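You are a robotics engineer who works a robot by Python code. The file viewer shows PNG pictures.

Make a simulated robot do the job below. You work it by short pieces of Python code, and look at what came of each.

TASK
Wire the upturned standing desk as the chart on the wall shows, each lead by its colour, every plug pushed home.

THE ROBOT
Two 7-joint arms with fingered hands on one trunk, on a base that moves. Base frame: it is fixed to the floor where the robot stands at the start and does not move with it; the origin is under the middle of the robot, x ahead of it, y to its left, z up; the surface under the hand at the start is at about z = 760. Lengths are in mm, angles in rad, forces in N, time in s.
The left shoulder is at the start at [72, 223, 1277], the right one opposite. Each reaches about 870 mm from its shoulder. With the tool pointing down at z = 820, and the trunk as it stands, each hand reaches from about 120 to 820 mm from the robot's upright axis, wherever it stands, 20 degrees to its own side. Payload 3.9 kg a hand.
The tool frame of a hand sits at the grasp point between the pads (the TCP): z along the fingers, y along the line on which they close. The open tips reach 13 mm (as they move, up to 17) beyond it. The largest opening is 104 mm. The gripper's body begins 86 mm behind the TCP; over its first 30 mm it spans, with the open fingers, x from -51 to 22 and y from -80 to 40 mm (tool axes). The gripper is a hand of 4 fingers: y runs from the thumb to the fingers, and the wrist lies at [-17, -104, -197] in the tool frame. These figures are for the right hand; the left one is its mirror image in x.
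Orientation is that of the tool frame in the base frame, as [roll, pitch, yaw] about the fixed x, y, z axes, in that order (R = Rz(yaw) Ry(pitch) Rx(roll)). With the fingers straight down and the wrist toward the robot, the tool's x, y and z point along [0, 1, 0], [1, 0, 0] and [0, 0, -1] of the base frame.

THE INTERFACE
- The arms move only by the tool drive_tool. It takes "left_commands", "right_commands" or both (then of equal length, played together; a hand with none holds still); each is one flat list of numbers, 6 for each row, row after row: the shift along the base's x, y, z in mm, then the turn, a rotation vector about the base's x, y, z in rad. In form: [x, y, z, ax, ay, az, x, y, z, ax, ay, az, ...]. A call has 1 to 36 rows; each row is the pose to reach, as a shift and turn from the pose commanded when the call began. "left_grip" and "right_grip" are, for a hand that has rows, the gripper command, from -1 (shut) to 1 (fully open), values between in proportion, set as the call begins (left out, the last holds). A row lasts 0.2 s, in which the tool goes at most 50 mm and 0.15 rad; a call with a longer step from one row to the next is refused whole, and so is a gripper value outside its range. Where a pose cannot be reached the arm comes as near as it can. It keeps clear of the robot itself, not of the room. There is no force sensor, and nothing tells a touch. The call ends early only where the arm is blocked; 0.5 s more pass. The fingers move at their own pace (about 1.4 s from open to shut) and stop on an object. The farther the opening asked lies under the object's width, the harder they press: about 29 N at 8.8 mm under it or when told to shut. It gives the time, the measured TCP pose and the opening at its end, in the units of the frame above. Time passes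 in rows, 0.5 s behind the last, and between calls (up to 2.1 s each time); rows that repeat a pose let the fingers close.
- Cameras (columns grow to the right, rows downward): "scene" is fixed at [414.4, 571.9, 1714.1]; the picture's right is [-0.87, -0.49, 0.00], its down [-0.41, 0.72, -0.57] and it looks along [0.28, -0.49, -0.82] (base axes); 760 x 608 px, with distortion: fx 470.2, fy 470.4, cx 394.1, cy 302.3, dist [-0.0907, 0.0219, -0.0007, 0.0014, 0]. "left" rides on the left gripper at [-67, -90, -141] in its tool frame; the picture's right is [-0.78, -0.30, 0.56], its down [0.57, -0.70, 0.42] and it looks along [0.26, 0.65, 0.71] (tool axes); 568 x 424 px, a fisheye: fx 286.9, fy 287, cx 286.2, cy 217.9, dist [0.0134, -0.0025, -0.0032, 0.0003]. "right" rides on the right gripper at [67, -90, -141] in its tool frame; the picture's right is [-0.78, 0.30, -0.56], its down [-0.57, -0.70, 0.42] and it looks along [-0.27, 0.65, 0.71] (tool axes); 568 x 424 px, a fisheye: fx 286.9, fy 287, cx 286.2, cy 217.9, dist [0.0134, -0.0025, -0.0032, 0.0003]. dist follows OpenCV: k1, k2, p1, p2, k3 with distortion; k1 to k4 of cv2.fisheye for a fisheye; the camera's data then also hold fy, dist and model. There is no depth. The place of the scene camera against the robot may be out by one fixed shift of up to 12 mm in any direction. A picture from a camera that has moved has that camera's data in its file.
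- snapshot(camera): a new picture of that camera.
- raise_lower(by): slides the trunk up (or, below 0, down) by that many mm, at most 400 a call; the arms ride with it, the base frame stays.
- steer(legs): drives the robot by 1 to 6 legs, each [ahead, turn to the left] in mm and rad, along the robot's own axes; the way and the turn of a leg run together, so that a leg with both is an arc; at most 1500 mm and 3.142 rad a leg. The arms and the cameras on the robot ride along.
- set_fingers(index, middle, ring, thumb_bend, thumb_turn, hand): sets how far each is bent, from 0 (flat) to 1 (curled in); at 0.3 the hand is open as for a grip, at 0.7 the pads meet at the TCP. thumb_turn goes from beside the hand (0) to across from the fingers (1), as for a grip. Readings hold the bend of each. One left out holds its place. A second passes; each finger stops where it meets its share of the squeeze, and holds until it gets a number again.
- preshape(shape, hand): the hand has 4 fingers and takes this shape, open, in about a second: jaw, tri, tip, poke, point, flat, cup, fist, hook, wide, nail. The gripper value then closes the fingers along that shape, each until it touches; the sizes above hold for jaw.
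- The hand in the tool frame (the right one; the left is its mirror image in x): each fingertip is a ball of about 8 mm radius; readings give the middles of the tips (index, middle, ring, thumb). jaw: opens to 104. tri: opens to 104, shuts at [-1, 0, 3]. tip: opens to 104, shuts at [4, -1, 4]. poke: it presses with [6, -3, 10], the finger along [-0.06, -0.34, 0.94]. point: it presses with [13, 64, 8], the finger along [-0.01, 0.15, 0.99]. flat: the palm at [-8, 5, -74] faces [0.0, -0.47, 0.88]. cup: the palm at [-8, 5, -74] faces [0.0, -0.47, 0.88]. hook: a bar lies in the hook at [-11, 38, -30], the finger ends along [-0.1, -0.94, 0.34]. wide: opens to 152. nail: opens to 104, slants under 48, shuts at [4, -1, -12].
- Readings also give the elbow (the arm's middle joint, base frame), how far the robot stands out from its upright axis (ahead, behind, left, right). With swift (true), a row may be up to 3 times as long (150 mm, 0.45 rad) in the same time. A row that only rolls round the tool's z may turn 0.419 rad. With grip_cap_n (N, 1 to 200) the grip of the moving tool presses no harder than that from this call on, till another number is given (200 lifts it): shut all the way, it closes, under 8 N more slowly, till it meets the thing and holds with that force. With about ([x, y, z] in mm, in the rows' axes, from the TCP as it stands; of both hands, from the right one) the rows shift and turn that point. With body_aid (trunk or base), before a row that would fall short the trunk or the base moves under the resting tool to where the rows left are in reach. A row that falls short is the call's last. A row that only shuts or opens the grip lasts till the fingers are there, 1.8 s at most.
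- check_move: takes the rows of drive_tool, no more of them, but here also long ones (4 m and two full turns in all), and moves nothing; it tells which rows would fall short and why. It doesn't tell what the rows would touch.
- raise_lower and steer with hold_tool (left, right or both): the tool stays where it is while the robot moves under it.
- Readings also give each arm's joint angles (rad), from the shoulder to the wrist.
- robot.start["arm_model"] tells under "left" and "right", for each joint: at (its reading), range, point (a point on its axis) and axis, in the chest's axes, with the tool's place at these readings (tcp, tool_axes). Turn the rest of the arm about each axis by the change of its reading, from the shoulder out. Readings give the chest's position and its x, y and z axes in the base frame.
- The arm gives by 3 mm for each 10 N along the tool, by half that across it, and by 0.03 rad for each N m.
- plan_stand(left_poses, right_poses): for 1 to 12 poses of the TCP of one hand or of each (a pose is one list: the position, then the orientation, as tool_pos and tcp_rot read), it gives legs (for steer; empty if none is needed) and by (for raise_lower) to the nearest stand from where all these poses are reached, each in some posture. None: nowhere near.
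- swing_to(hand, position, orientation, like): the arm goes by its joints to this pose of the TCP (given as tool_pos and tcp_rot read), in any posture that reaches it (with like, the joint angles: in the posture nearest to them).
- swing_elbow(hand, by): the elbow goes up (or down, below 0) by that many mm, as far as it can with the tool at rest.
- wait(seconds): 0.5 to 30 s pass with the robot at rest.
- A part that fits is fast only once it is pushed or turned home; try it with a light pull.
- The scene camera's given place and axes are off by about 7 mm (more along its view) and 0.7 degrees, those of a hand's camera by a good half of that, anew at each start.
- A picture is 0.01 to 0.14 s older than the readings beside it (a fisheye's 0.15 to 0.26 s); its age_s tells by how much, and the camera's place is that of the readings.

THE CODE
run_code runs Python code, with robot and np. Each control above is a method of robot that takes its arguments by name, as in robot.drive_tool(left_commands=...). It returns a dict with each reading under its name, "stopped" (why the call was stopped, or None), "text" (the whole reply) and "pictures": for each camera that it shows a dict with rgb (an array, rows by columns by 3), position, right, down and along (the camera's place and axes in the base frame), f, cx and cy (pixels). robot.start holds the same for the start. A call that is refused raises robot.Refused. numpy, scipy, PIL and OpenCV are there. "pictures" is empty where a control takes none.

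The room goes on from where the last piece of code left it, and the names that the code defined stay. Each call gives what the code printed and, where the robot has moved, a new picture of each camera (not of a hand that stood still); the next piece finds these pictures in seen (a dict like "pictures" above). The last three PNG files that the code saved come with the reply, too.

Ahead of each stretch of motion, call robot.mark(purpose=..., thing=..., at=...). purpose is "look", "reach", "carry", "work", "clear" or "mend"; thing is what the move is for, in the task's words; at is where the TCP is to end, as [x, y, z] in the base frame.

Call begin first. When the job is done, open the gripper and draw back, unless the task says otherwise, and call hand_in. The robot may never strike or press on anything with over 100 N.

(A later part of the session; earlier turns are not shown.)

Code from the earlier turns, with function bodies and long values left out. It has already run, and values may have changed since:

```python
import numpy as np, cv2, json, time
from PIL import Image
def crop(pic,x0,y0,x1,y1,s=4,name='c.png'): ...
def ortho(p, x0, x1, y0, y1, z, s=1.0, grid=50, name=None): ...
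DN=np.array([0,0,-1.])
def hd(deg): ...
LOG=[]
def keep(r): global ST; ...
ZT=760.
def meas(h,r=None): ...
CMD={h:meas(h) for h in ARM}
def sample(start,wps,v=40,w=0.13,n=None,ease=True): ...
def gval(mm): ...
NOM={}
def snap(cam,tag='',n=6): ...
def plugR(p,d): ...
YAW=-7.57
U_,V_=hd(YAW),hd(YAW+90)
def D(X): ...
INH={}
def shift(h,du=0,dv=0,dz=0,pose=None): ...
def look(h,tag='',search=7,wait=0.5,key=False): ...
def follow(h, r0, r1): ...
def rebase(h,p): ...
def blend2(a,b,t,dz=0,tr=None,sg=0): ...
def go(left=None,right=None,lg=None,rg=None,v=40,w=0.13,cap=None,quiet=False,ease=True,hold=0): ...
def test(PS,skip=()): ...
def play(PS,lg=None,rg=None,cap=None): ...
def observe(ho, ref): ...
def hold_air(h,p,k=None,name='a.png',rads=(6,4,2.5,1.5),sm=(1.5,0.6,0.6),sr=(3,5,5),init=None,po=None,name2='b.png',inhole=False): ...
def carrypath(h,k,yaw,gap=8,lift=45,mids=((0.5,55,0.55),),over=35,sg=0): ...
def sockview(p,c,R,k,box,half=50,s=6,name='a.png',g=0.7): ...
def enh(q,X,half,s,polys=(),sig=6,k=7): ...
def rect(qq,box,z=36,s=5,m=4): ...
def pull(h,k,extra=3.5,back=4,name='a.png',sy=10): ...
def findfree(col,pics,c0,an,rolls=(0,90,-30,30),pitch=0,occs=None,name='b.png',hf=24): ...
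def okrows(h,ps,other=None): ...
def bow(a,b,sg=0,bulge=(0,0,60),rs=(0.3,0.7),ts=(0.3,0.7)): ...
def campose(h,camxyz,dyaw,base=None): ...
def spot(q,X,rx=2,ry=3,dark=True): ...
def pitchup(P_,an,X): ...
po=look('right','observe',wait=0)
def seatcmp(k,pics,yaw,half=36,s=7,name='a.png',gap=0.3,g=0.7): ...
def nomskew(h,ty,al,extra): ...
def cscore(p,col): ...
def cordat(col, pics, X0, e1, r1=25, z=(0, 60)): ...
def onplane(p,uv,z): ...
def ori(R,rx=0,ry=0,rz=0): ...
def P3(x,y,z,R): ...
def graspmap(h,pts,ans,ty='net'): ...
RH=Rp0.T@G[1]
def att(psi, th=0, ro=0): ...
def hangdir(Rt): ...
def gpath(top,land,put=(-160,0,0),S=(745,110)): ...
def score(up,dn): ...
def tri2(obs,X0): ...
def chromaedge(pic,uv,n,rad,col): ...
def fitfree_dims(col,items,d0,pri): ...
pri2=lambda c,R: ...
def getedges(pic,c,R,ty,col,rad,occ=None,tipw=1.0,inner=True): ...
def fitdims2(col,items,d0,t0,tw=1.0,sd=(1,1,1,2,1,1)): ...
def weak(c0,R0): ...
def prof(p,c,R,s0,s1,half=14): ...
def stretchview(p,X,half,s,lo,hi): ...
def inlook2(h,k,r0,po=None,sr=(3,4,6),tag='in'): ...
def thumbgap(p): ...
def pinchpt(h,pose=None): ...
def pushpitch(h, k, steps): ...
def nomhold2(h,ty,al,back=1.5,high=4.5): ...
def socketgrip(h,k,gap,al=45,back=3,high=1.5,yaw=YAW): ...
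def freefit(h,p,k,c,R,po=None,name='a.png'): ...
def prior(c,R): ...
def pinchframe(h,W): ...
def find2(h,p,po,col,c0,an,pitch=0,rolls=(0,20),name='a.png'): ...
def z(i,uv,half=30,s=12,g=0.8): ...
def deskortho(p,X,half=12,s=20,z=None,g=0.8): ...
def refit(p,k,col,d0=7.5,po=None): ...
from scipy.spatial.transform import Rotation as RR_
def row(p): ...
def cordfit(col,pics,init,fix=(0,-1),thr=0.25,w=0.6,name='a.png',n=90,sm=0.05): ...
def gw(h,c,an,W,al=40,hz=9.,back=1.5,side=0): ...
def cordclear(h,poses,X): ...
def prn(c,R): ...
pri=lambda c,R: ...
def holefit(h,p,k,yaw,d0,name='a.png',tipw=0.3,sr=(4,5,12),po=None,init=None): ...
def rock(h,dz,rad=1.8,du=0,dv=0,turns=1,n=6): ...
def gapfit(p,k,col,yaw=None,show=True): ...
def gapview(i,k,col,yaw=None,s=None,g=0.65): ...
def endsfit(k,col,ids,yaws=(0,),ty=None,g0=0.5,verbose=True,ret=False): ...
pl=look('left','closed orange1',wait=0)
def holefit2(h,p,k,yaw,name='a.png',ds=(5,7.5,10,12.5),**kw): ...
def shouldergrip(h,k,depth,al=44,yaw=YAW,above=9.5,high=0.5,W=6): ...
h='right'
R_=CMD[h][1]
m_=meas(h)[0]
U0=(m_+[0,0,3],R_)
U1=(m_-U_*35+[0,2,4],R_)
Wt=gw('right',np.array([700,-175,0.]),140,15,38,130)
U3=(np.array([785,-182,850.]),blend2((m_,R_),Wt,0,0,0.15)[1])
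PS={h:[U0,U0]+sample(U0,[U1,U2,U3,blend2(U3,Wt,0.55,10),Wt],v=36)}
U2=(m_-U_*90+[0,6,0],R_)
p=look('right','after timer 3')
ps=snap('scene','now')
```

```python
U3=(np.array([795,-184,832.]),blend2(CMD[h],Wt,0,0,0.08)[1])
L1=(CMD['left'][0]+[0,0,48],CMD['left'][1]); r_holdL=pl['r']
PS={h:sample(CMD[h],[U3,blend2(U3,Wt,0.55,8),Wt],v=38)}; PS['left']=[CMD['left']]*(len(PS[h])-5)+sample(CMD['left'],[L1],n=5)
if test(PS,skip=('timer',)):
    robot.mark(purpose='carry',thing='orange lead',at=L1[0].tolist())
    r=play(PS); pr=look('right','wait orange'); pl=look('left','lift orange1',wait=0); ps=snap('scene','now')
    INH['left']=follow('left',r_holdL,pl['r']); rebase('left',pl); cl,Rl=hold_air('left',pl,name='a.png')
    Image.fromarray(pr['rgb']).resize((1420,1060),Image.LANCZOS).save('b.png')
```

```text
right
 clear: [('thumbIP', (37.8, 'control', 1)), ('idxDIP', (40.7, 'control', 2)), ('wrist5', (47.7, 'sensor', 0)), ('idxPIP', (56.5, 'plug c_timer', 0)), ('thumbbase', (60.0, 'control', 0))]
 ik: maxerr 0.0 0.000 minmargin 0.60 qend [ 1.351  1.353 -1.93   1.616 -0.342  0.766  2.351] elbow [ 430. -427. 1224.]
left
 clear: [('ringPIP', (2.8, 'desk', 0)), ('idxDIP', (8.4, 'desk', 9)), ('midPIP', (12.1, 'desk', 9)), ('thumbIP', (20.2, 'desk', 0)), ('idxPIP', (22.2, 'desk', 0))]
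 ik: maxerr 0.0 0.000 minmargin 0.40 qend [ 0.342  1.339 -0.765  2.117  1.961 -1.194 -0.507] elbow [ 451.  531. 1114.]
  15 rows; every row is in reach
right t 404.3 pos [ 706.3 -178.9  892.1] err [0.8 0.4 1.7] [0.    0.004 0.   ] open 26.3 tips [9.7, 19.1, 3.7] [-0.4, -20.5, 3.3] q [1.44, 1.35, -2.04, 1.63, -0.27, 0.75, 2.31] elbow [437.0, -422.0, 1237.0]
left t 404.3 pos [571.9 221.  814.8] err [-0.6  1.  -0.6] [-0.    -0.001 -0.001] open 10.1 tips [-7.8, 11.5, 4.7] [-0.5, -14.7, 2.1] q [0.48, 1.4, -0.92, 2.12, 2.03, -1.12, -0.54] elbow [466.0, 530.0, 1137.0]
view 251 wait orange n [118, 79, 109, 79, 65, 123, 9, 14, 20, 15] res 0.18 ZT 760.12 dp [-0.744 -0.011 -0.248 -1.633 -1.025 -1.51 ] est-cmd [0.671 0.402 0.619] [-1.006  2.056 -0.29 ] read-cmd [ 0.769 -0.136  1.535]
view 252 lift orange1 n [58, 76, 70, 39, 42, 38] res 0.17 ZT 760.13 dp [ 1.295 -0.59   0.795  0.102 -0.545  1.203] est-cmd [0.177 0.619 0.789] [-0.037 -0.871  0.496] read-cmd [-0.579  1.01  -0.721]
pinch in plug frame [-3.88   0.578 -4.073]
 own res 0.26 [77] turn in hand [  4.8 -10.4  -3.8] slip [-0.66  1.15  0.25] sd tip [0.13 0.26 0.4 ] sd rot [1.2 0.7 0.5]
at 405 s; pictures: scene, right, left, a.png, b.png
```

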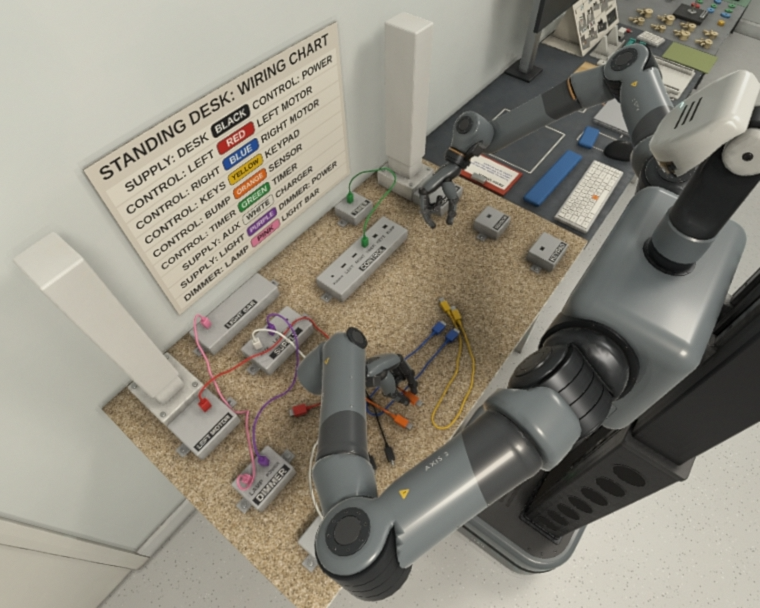

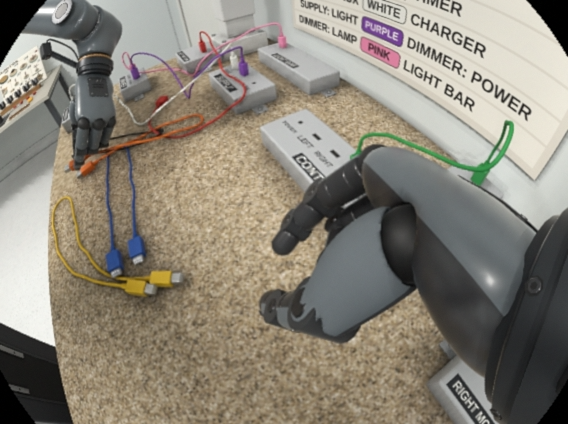

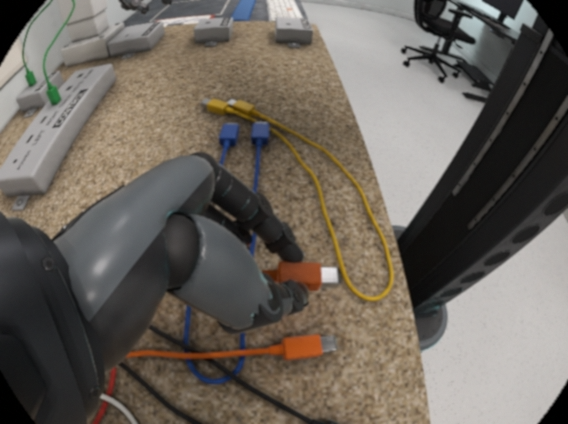

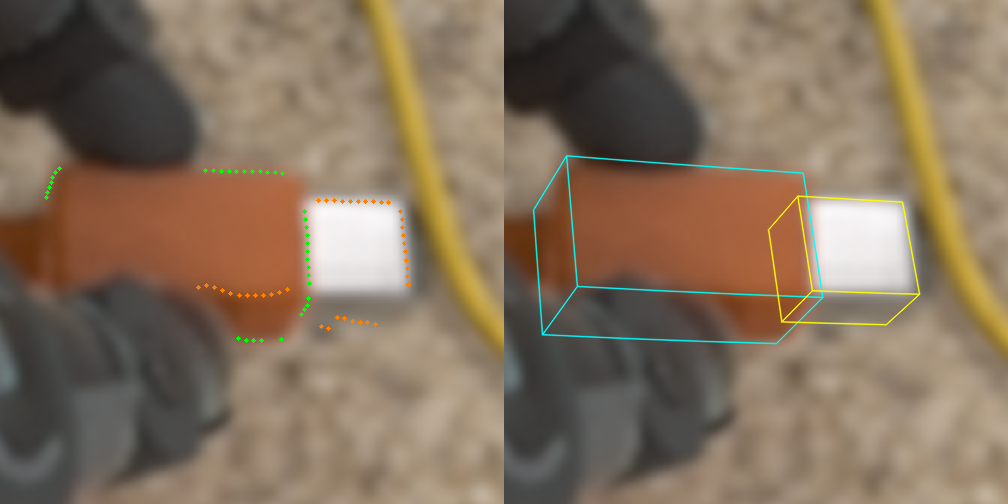

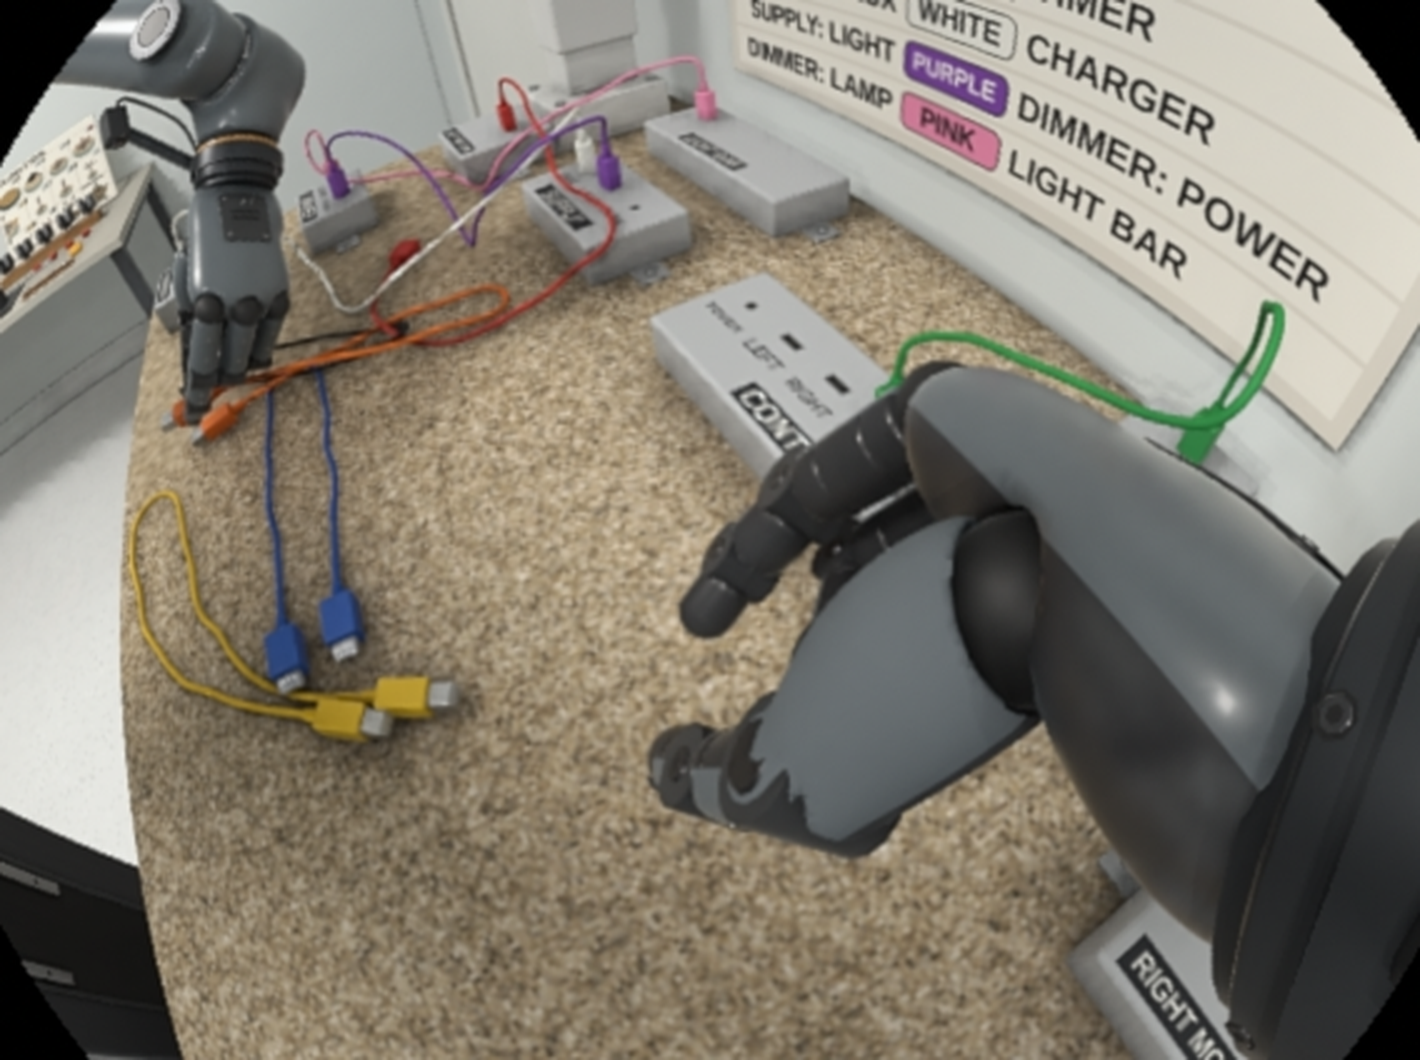

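```python
for p_ in LOG[143:160]:
    r_=p_['r']; Rm=RR_.from_euler('xyz',r_['left_tcp_rot']).as_matrix()@RH.T if True else None
    print(p_['id'],p_['cam'],p_['tag'],np.round(r_['left_tool_pos']),'heading %.0f up %.0f'%(np.degrees(np.arctan2(Rm[1,0],Rm[0,0])),np.degrees(np.arcsin(Rm[2,0]))),np.round(r_['left_joint angles'],2))
im=np.hstack([ortho(pr,520,900,100,400,ZT+3,2.2),ortho(LOG[195],520,900,100,400,ZT+3,2.2)]); Image.fromarray(im).save('a.png')
```

```text
143 scene cords [742. 476. 811.] heading -64 up -68 [-0.6   0.42  0.13  1.9  -0.48 -0.05  0.49]
144 right cords [742. 476. 811.] heading -64 up -68 [-0.6   0.42  0.13  1.9  -0.48 -0.05  0.49]
145 scene now [742. 476. 811.] heading -64 up -68 [-0.6   0.42  0.13  1.9  -0.48 -0.05  0.49]
146 left at greenA [769.  80. 794.] heading -94 up 0 [-0.09  0.27 -0.42  2.    0.22 -1.    1.1 ]
147 right observer [769.  80. 794.] heading -94 up 0 [-0.09  0.27 -0.42  2.    0.22 -1.    1.1 ]
148 left closed greenA [765.  82. 773.] heading -91 up -1 [-0.1   0.25 -0.44  1.95  0.14 -0.97  1.16]
149 scene lift [ 834.  298. 1105.] heading -103 up 24 [ 0.3   0.64  0.46  1.94  1.42 -1.53  0.91]
150 right observe [ 834.  298. 1105.] heading -103 up 24 [ 0.3   0.64  0.46  1.94  1.42 -1.53  0.91]
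151 scene lift [ 860.  364. 1250.] heading -111 up 36 [ 0.66  0.83  0.57  1.51  1.68 -1.68  0.93]
152 right observe [ 860.  364. 1250.] heading -111 up 36 [ 0.66  0.83  0.57  1.51  1.68 -1.68  0.93]
153 scene lift [ 876.  230. 1338.] heading -125 up 38 [ 1.05  0.76  0.31  1.34  1.72 -1.71  1.04]
154 right observe [ 876.  230. 1338.] heading -125 up 38 [ 1.05  0.76  0.31  1.34  1.72 -1.71  1.04]
155 left lay green [ 707. -204.  784.] heading -155 up -6 [ 0.98 -0.   -1.03  1.05  1.1  -1.18  0.66]
156 scene lay [ 707. -204.  784.] heading -155 up -6 [ 0.98 -0.   -1.03  1.05  1.1  -1.18  0.66]
157 right observe [ 707. -204.  784.] heading -155 up -6 [ 0.98 -0.   -1.03  1.05  1.1  -1.18  0.66]
158 left put green [ 706. -204.  778.] heading -155 up -6 [ 0.97 -0.01 -1.03  1.03  1.1  -1.17  0.65]
159 right observe [ 706. -204.  778.] heading -155 up -6 [ 0.97 -0.01 -1.03  1.03  1.1  -1.17  0.65]
at 405 s; pictures: a.png
```

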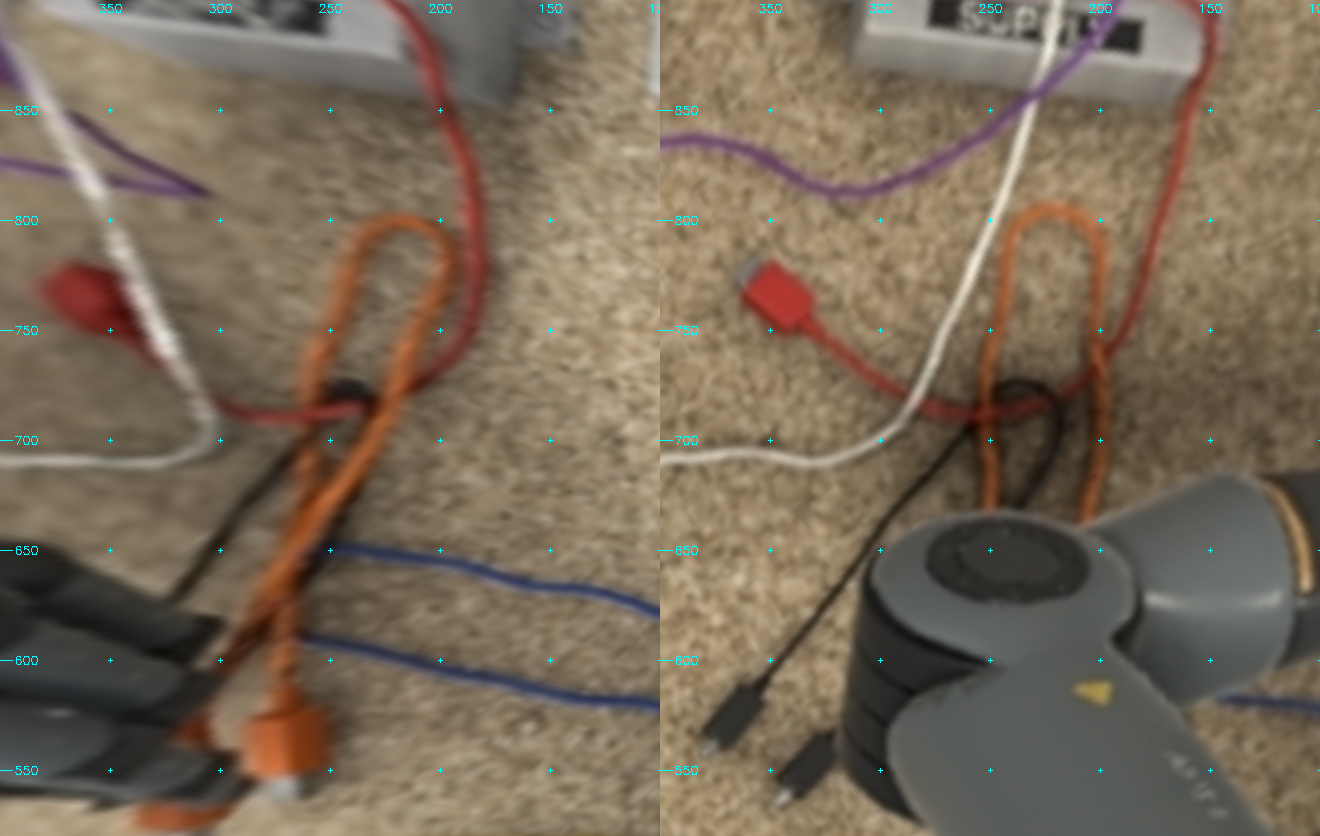

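```python
h='left'
RH=plugR(hd(171.7),DN).T@CMD[h][1]
wl=[(np.array([630,200,930.]),att(186,14)),(np.array([730,175,1075.]),att(208,27)),(np.array([815,160,1175.]),att(226,34))]
W2=[(np.array([880,140,1265.]),att(235,36)),(np.array([895,110,1345.]),att(238,37))]
PS={h:sample(CMD[h],wl,v=40)}; ok=test(PS); print(okrows(h,PS[h]+W2))
```

```text
left
 clear: [('ringPIP', (68.5, 'desk', 0)), ('idxDIP', (76.1, 'desk', 0)), ('midPIP', (78.5, 'desk', 0)), ('thumbIP', (87.6, 'desk', 0)), ('idxPIP', (89.3, 'desk', 0))]
 ik: maxerr 0.0 0.000 minmargin 0.41 qend [ 0.793  1.099 -0.243  1.589  2.238 -1.399  0.712] elbow [ 546.  476. 1129.]
  13 rows; every row is in reach
(True, 'every row is in reach\nleft')
at 405 s; pictures: scene
```

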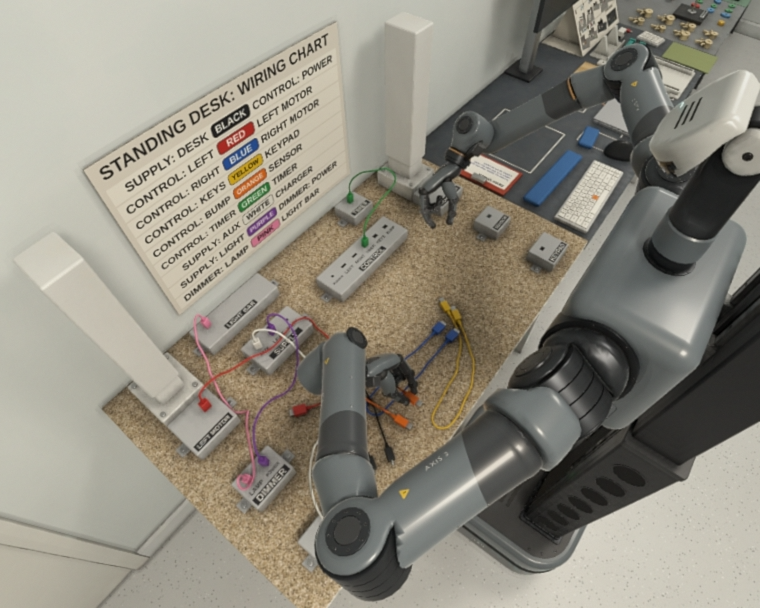

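```python
robot.mark(purpose='carry',thing='orange lead out of the tangle',at=wl[-1][0].tolist())
r=play(PS)
def tang(box=(250,260,430,440),rb=(40,20,300,220)):
    global ps,po
    keep(robot.wait(seconds=0.5)); ps=snap('scene','lift'); po=observe('right',pr)
    crop(ps,*box,6,'a.png'); crop(po,*rb,5,'b.png')
tang()
```

```text
left t 407.9 pos [ 815.7  160.4 1175.1] err [0.7 0.4 0.1] [ 0.003  0.004 -0.001] open 10.3 tips [-8.3, 11.9, 3.4] [-0.2, -15.3, 2.8] q [1.04, 1.34, -0.69, 1.55, 2.57, -1.24, 0.52] elbow [535.0, 493.0, 1206.0]
at 409 s; pictures: scene, left, a.png, b.png
```

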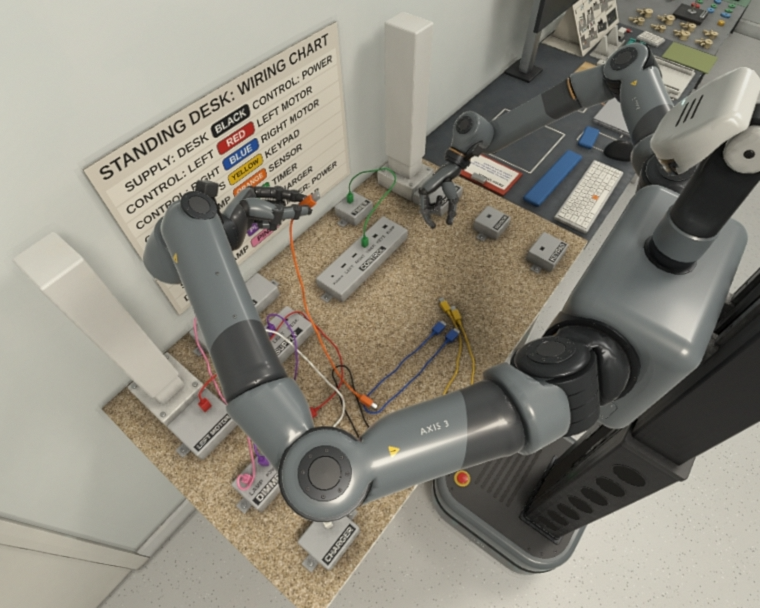

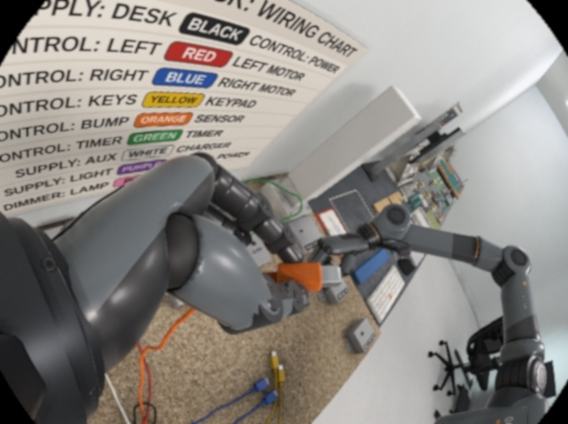

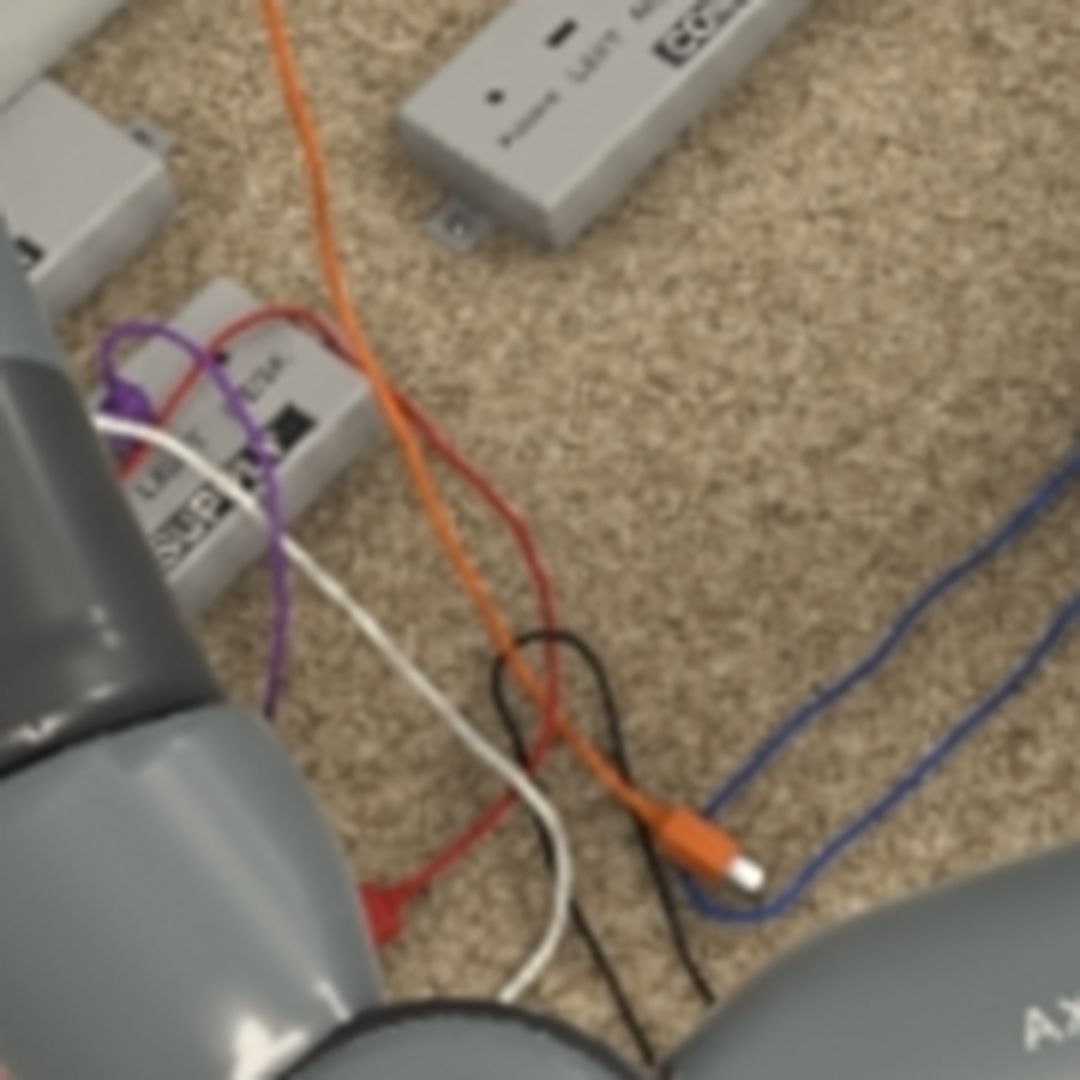

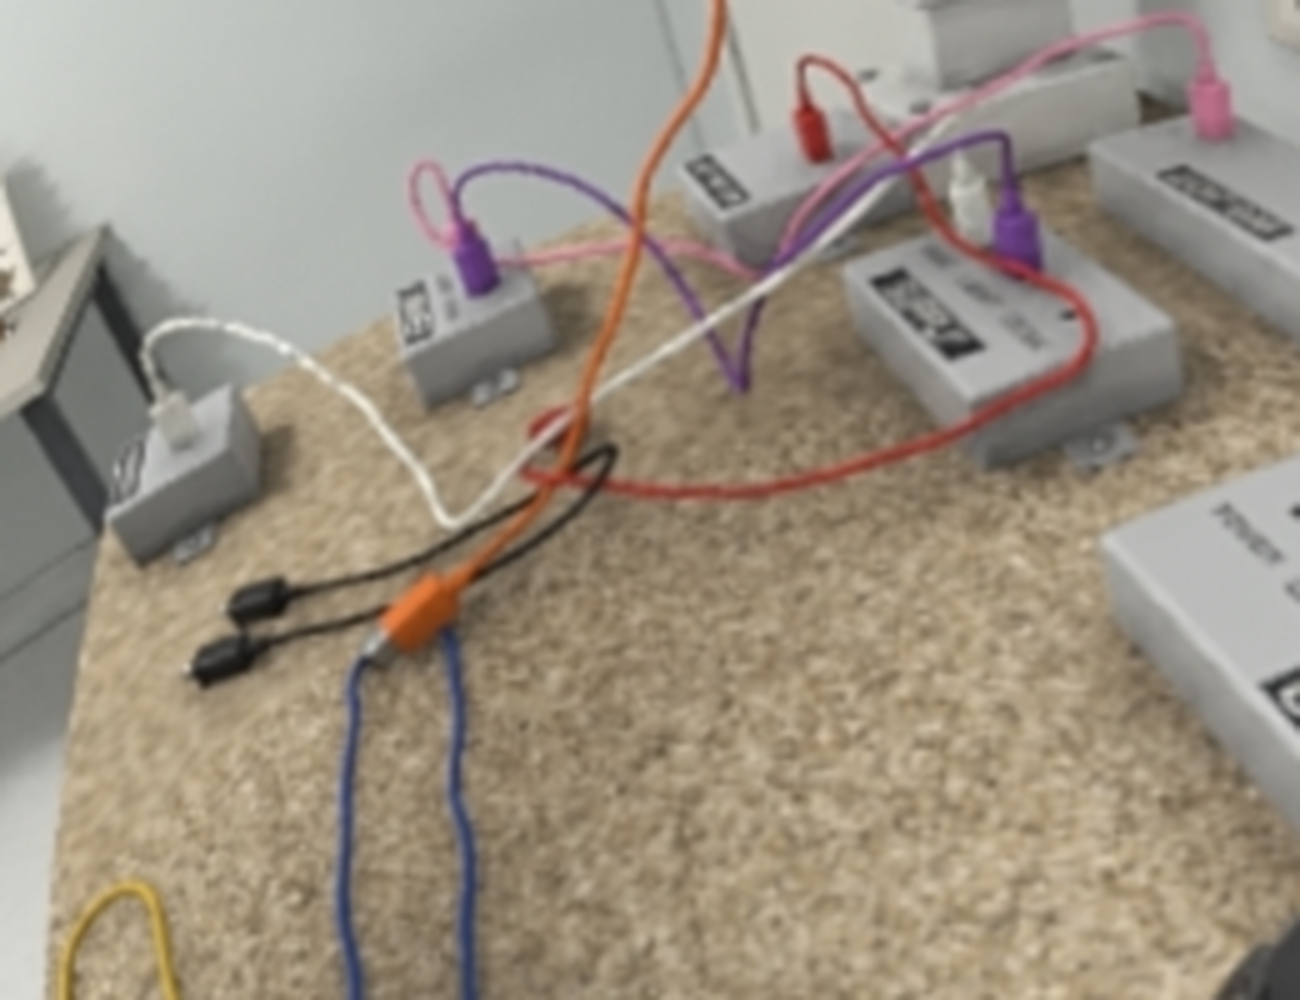

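```python
r=go(left=[(np.array([885,135,1275.]),att(235,36))],v=30)
tang()
```

```text
left t 410.3 pos [ 884.9  133.9 1276.3] err [-0.1 -1.1  1.3] [-0.002 -0.005  0.001] open 10.3 tips [-8.3, 11.9, 3.4] [-0.2, -15.3, 2.8] q [1.3, 1.18, -0.7, 1.29, 2.41, -1.26, 0.76] elbow [582.0, 450.0, 1228.0]
at 413 s; pictures: scene, left, a.png, b.png
```

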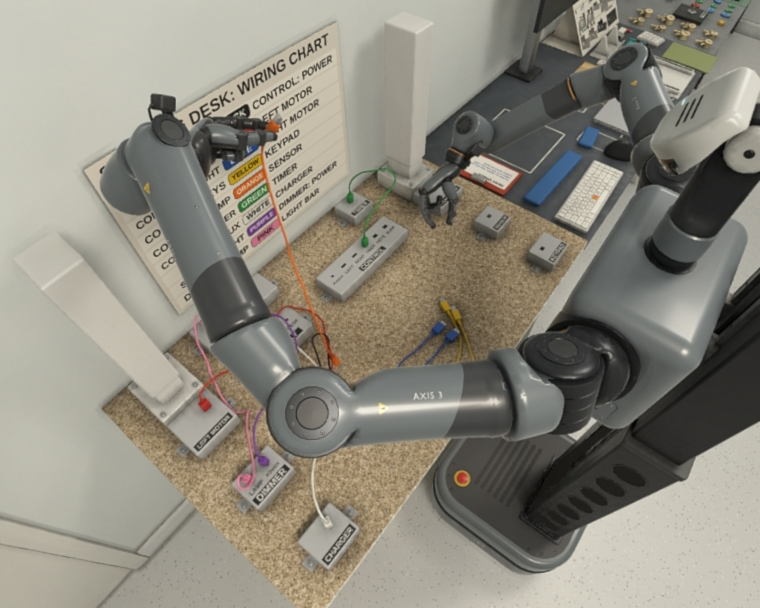

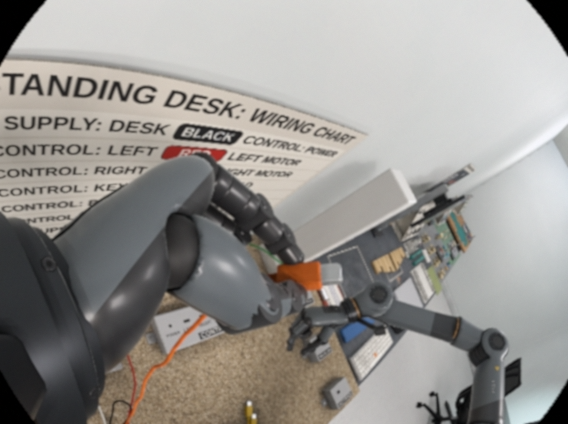

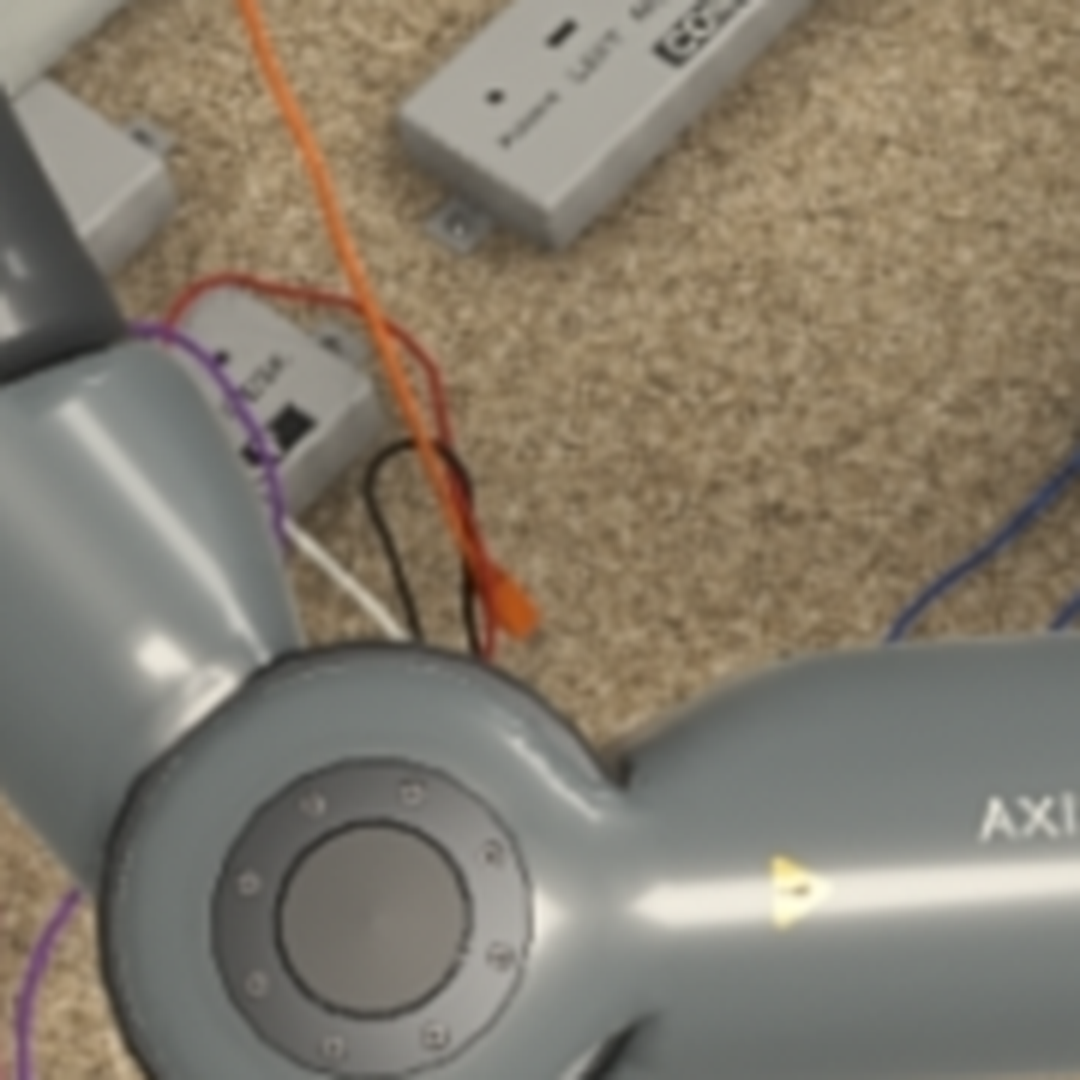

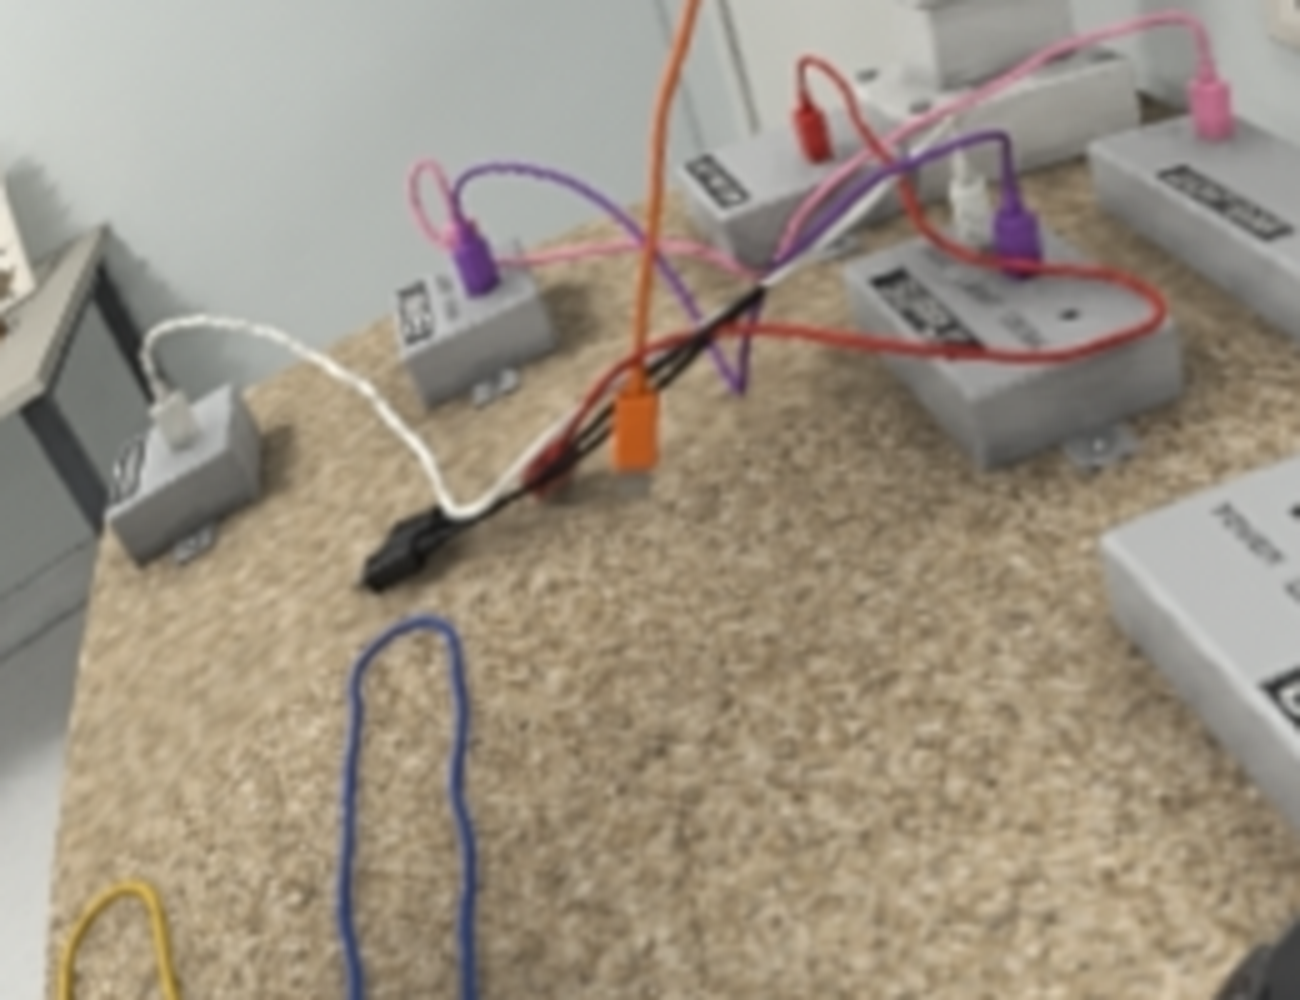

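```python
S_=lambda x,y:(250+x/6-0.5,260+y/6-0.5); R5=lambda x,y:(40+x/5-0.5,20+y/5-0.5)
for nm,a_,b_ in [('O2 centre',S_(510,603),R5(636,430)),('O2 bottom',S_(523,632),R5(634,468)),('O2 boot top',S_(472,550),R5(641,355)),('black bend',S_(415,443),R5(762,290)),('red far bend',S_(225,277),R5(1160,310))]:
    X,e=tri2([(ps,a_),(po,b_)],[780,200,830]); print(nm,X-[0,0,ZT],e)
print('red B',onplane(po,R5(545,475),ZT+10),'black plugs',onplane(po,R5(390,570),ZT+7),onplane(po,R5(420,535),ZT+7),'white low',onplane(po,R5(460,515),ZT+4))
pl=snap('left','lift'); crop(pl,70,300,230,424,8,'a.png'); crop(po,105,60,215,145,11,'b.png')
```

```text
O2 centre [748.7   227.7    50.973] 0.39
O2 bottom [743.3   229.7    36.473] 0.33
O2 boot top [760.6   227.2    77.373] 0.14
black bend [801.    205.6    88.873] 0.84
red far bend [928.7   161.6    40.473] 0.21
red B [720.997 312.047 770.127] black plugs [646.511 314.429 767.127] [664.007 328.035 767.127] white low [682.809 330.986 764.127]
at 416 s; pictures: a.png, b.png
```

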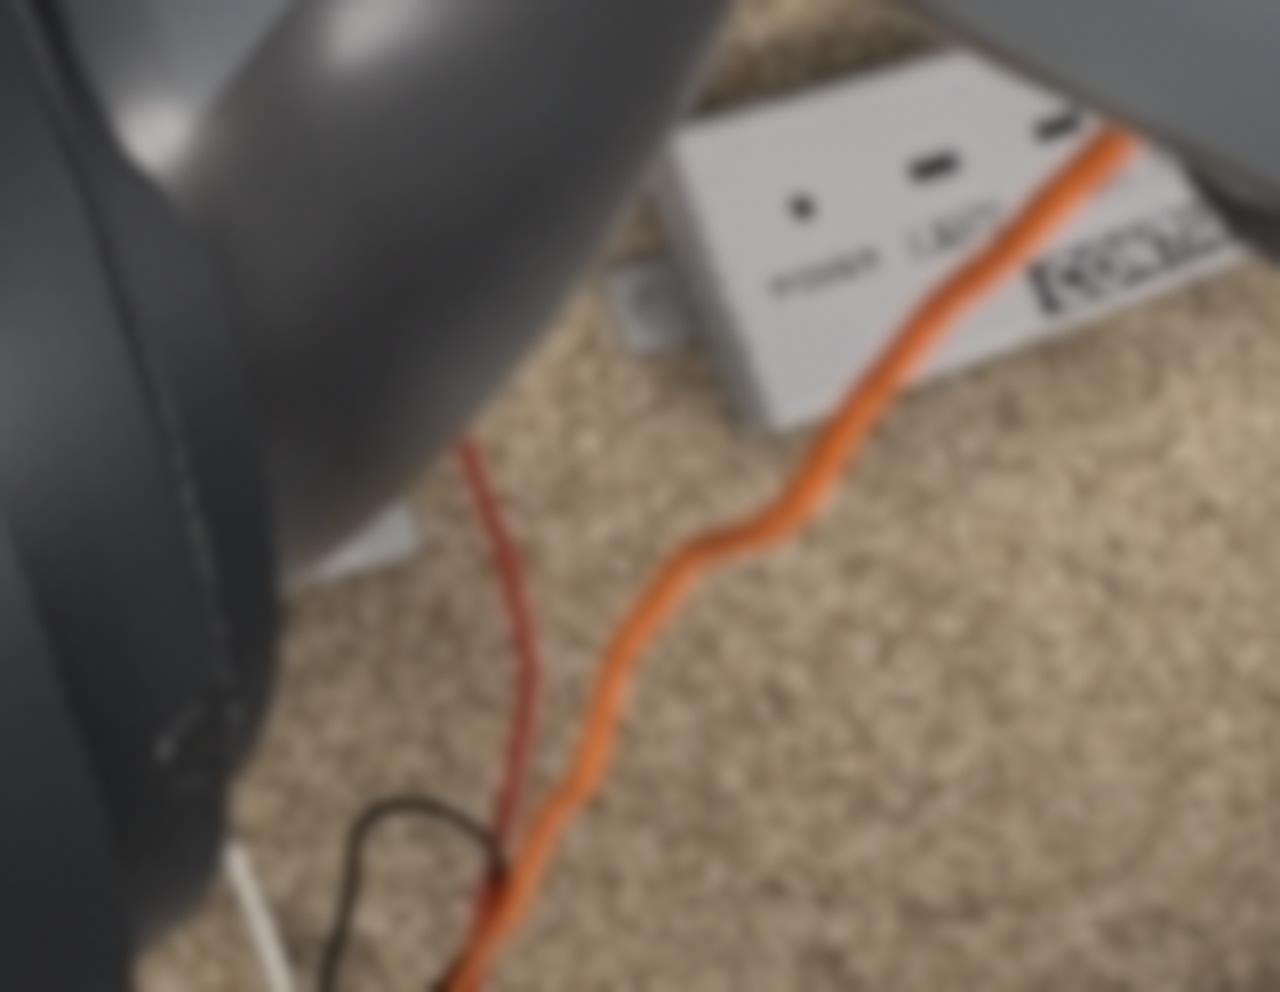

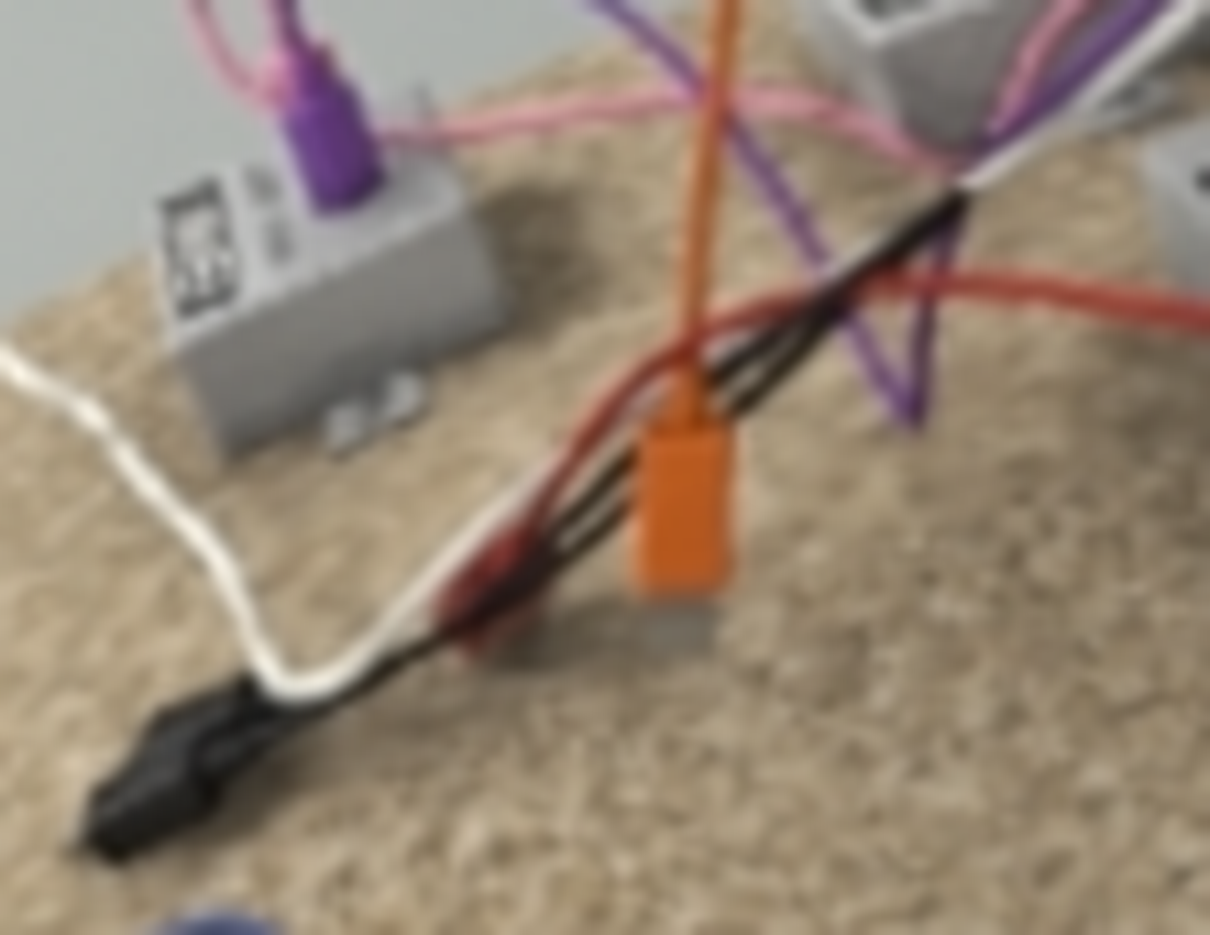

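```python
wl=[(np.array([780,135,1272.]),att(232,36)),(np.array([690,105,1238.]),att(228,35)),(np.array([668,-15,1165.]),att(222,30))]
PS={h:sample(CMD[h],wl,v=30)}; ok=test(PS); print(okrows(h,PS[h]+[(np.array([690,-50,1270.]),att(222,34)),(np.array([700,-50,1345.]),att(222,36))]))
```

```text
left
 clear: [('idxK', (142.6, 'wall', 0)), ('wrist', (144.8, 'Lcol', 0)), ('palm', (148.7, 'wall', 0)), ('idxPIP', (150.5, 'wall', 0)), ('ringK', (150.9, 'wall', 0))]
 ik: maxerr 0.0 0.000 minmargin 0.28 qend [ 0.76   0.993 -0.379  2.229  1.886 -1.05   1.183] elbow [ 554.  457. 1102.]
  13 rows; every row is in reach
(True, 'every row is in reach\nleft')
at 419 s; pictures: scene
```

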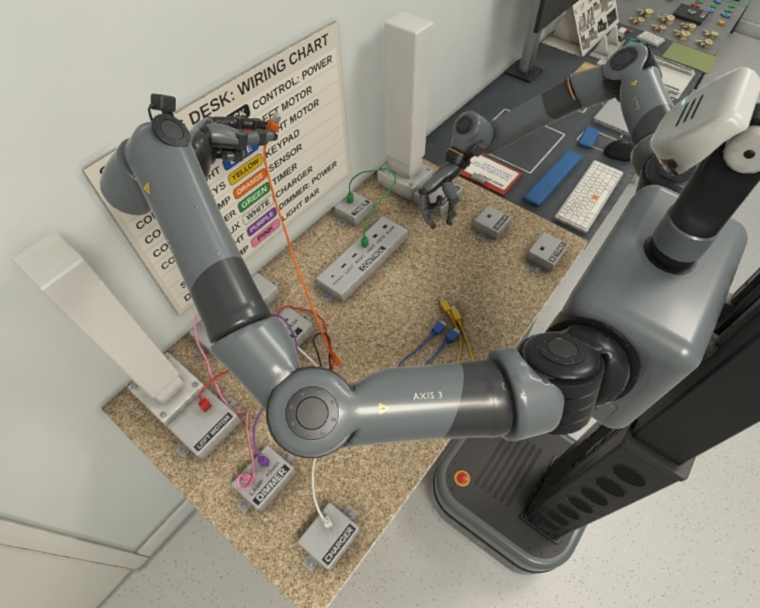

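```python
robot.mark(purpose='carry',thing='orange lead: shed the red cord from its plug',at=wl[-1][0].tolist())
r=play(PS); tang()
```

```text
left t 422.0 pos [ 665.2  -15.  1165.6] err [-2.8  0.   0.6] [ 0.004 -0.001 -0.004] open 10.5 tips [-7.4, 11.0, 4.1] [0.7, -14.8, 2.6] q [1.2, 1.35, -0.85, 2.21, 2.32, -0.73, 0.95] elbow [541.0, 486.0, 1222.0]
at 422 s; pictures: scene, left, a.png, b.png
```

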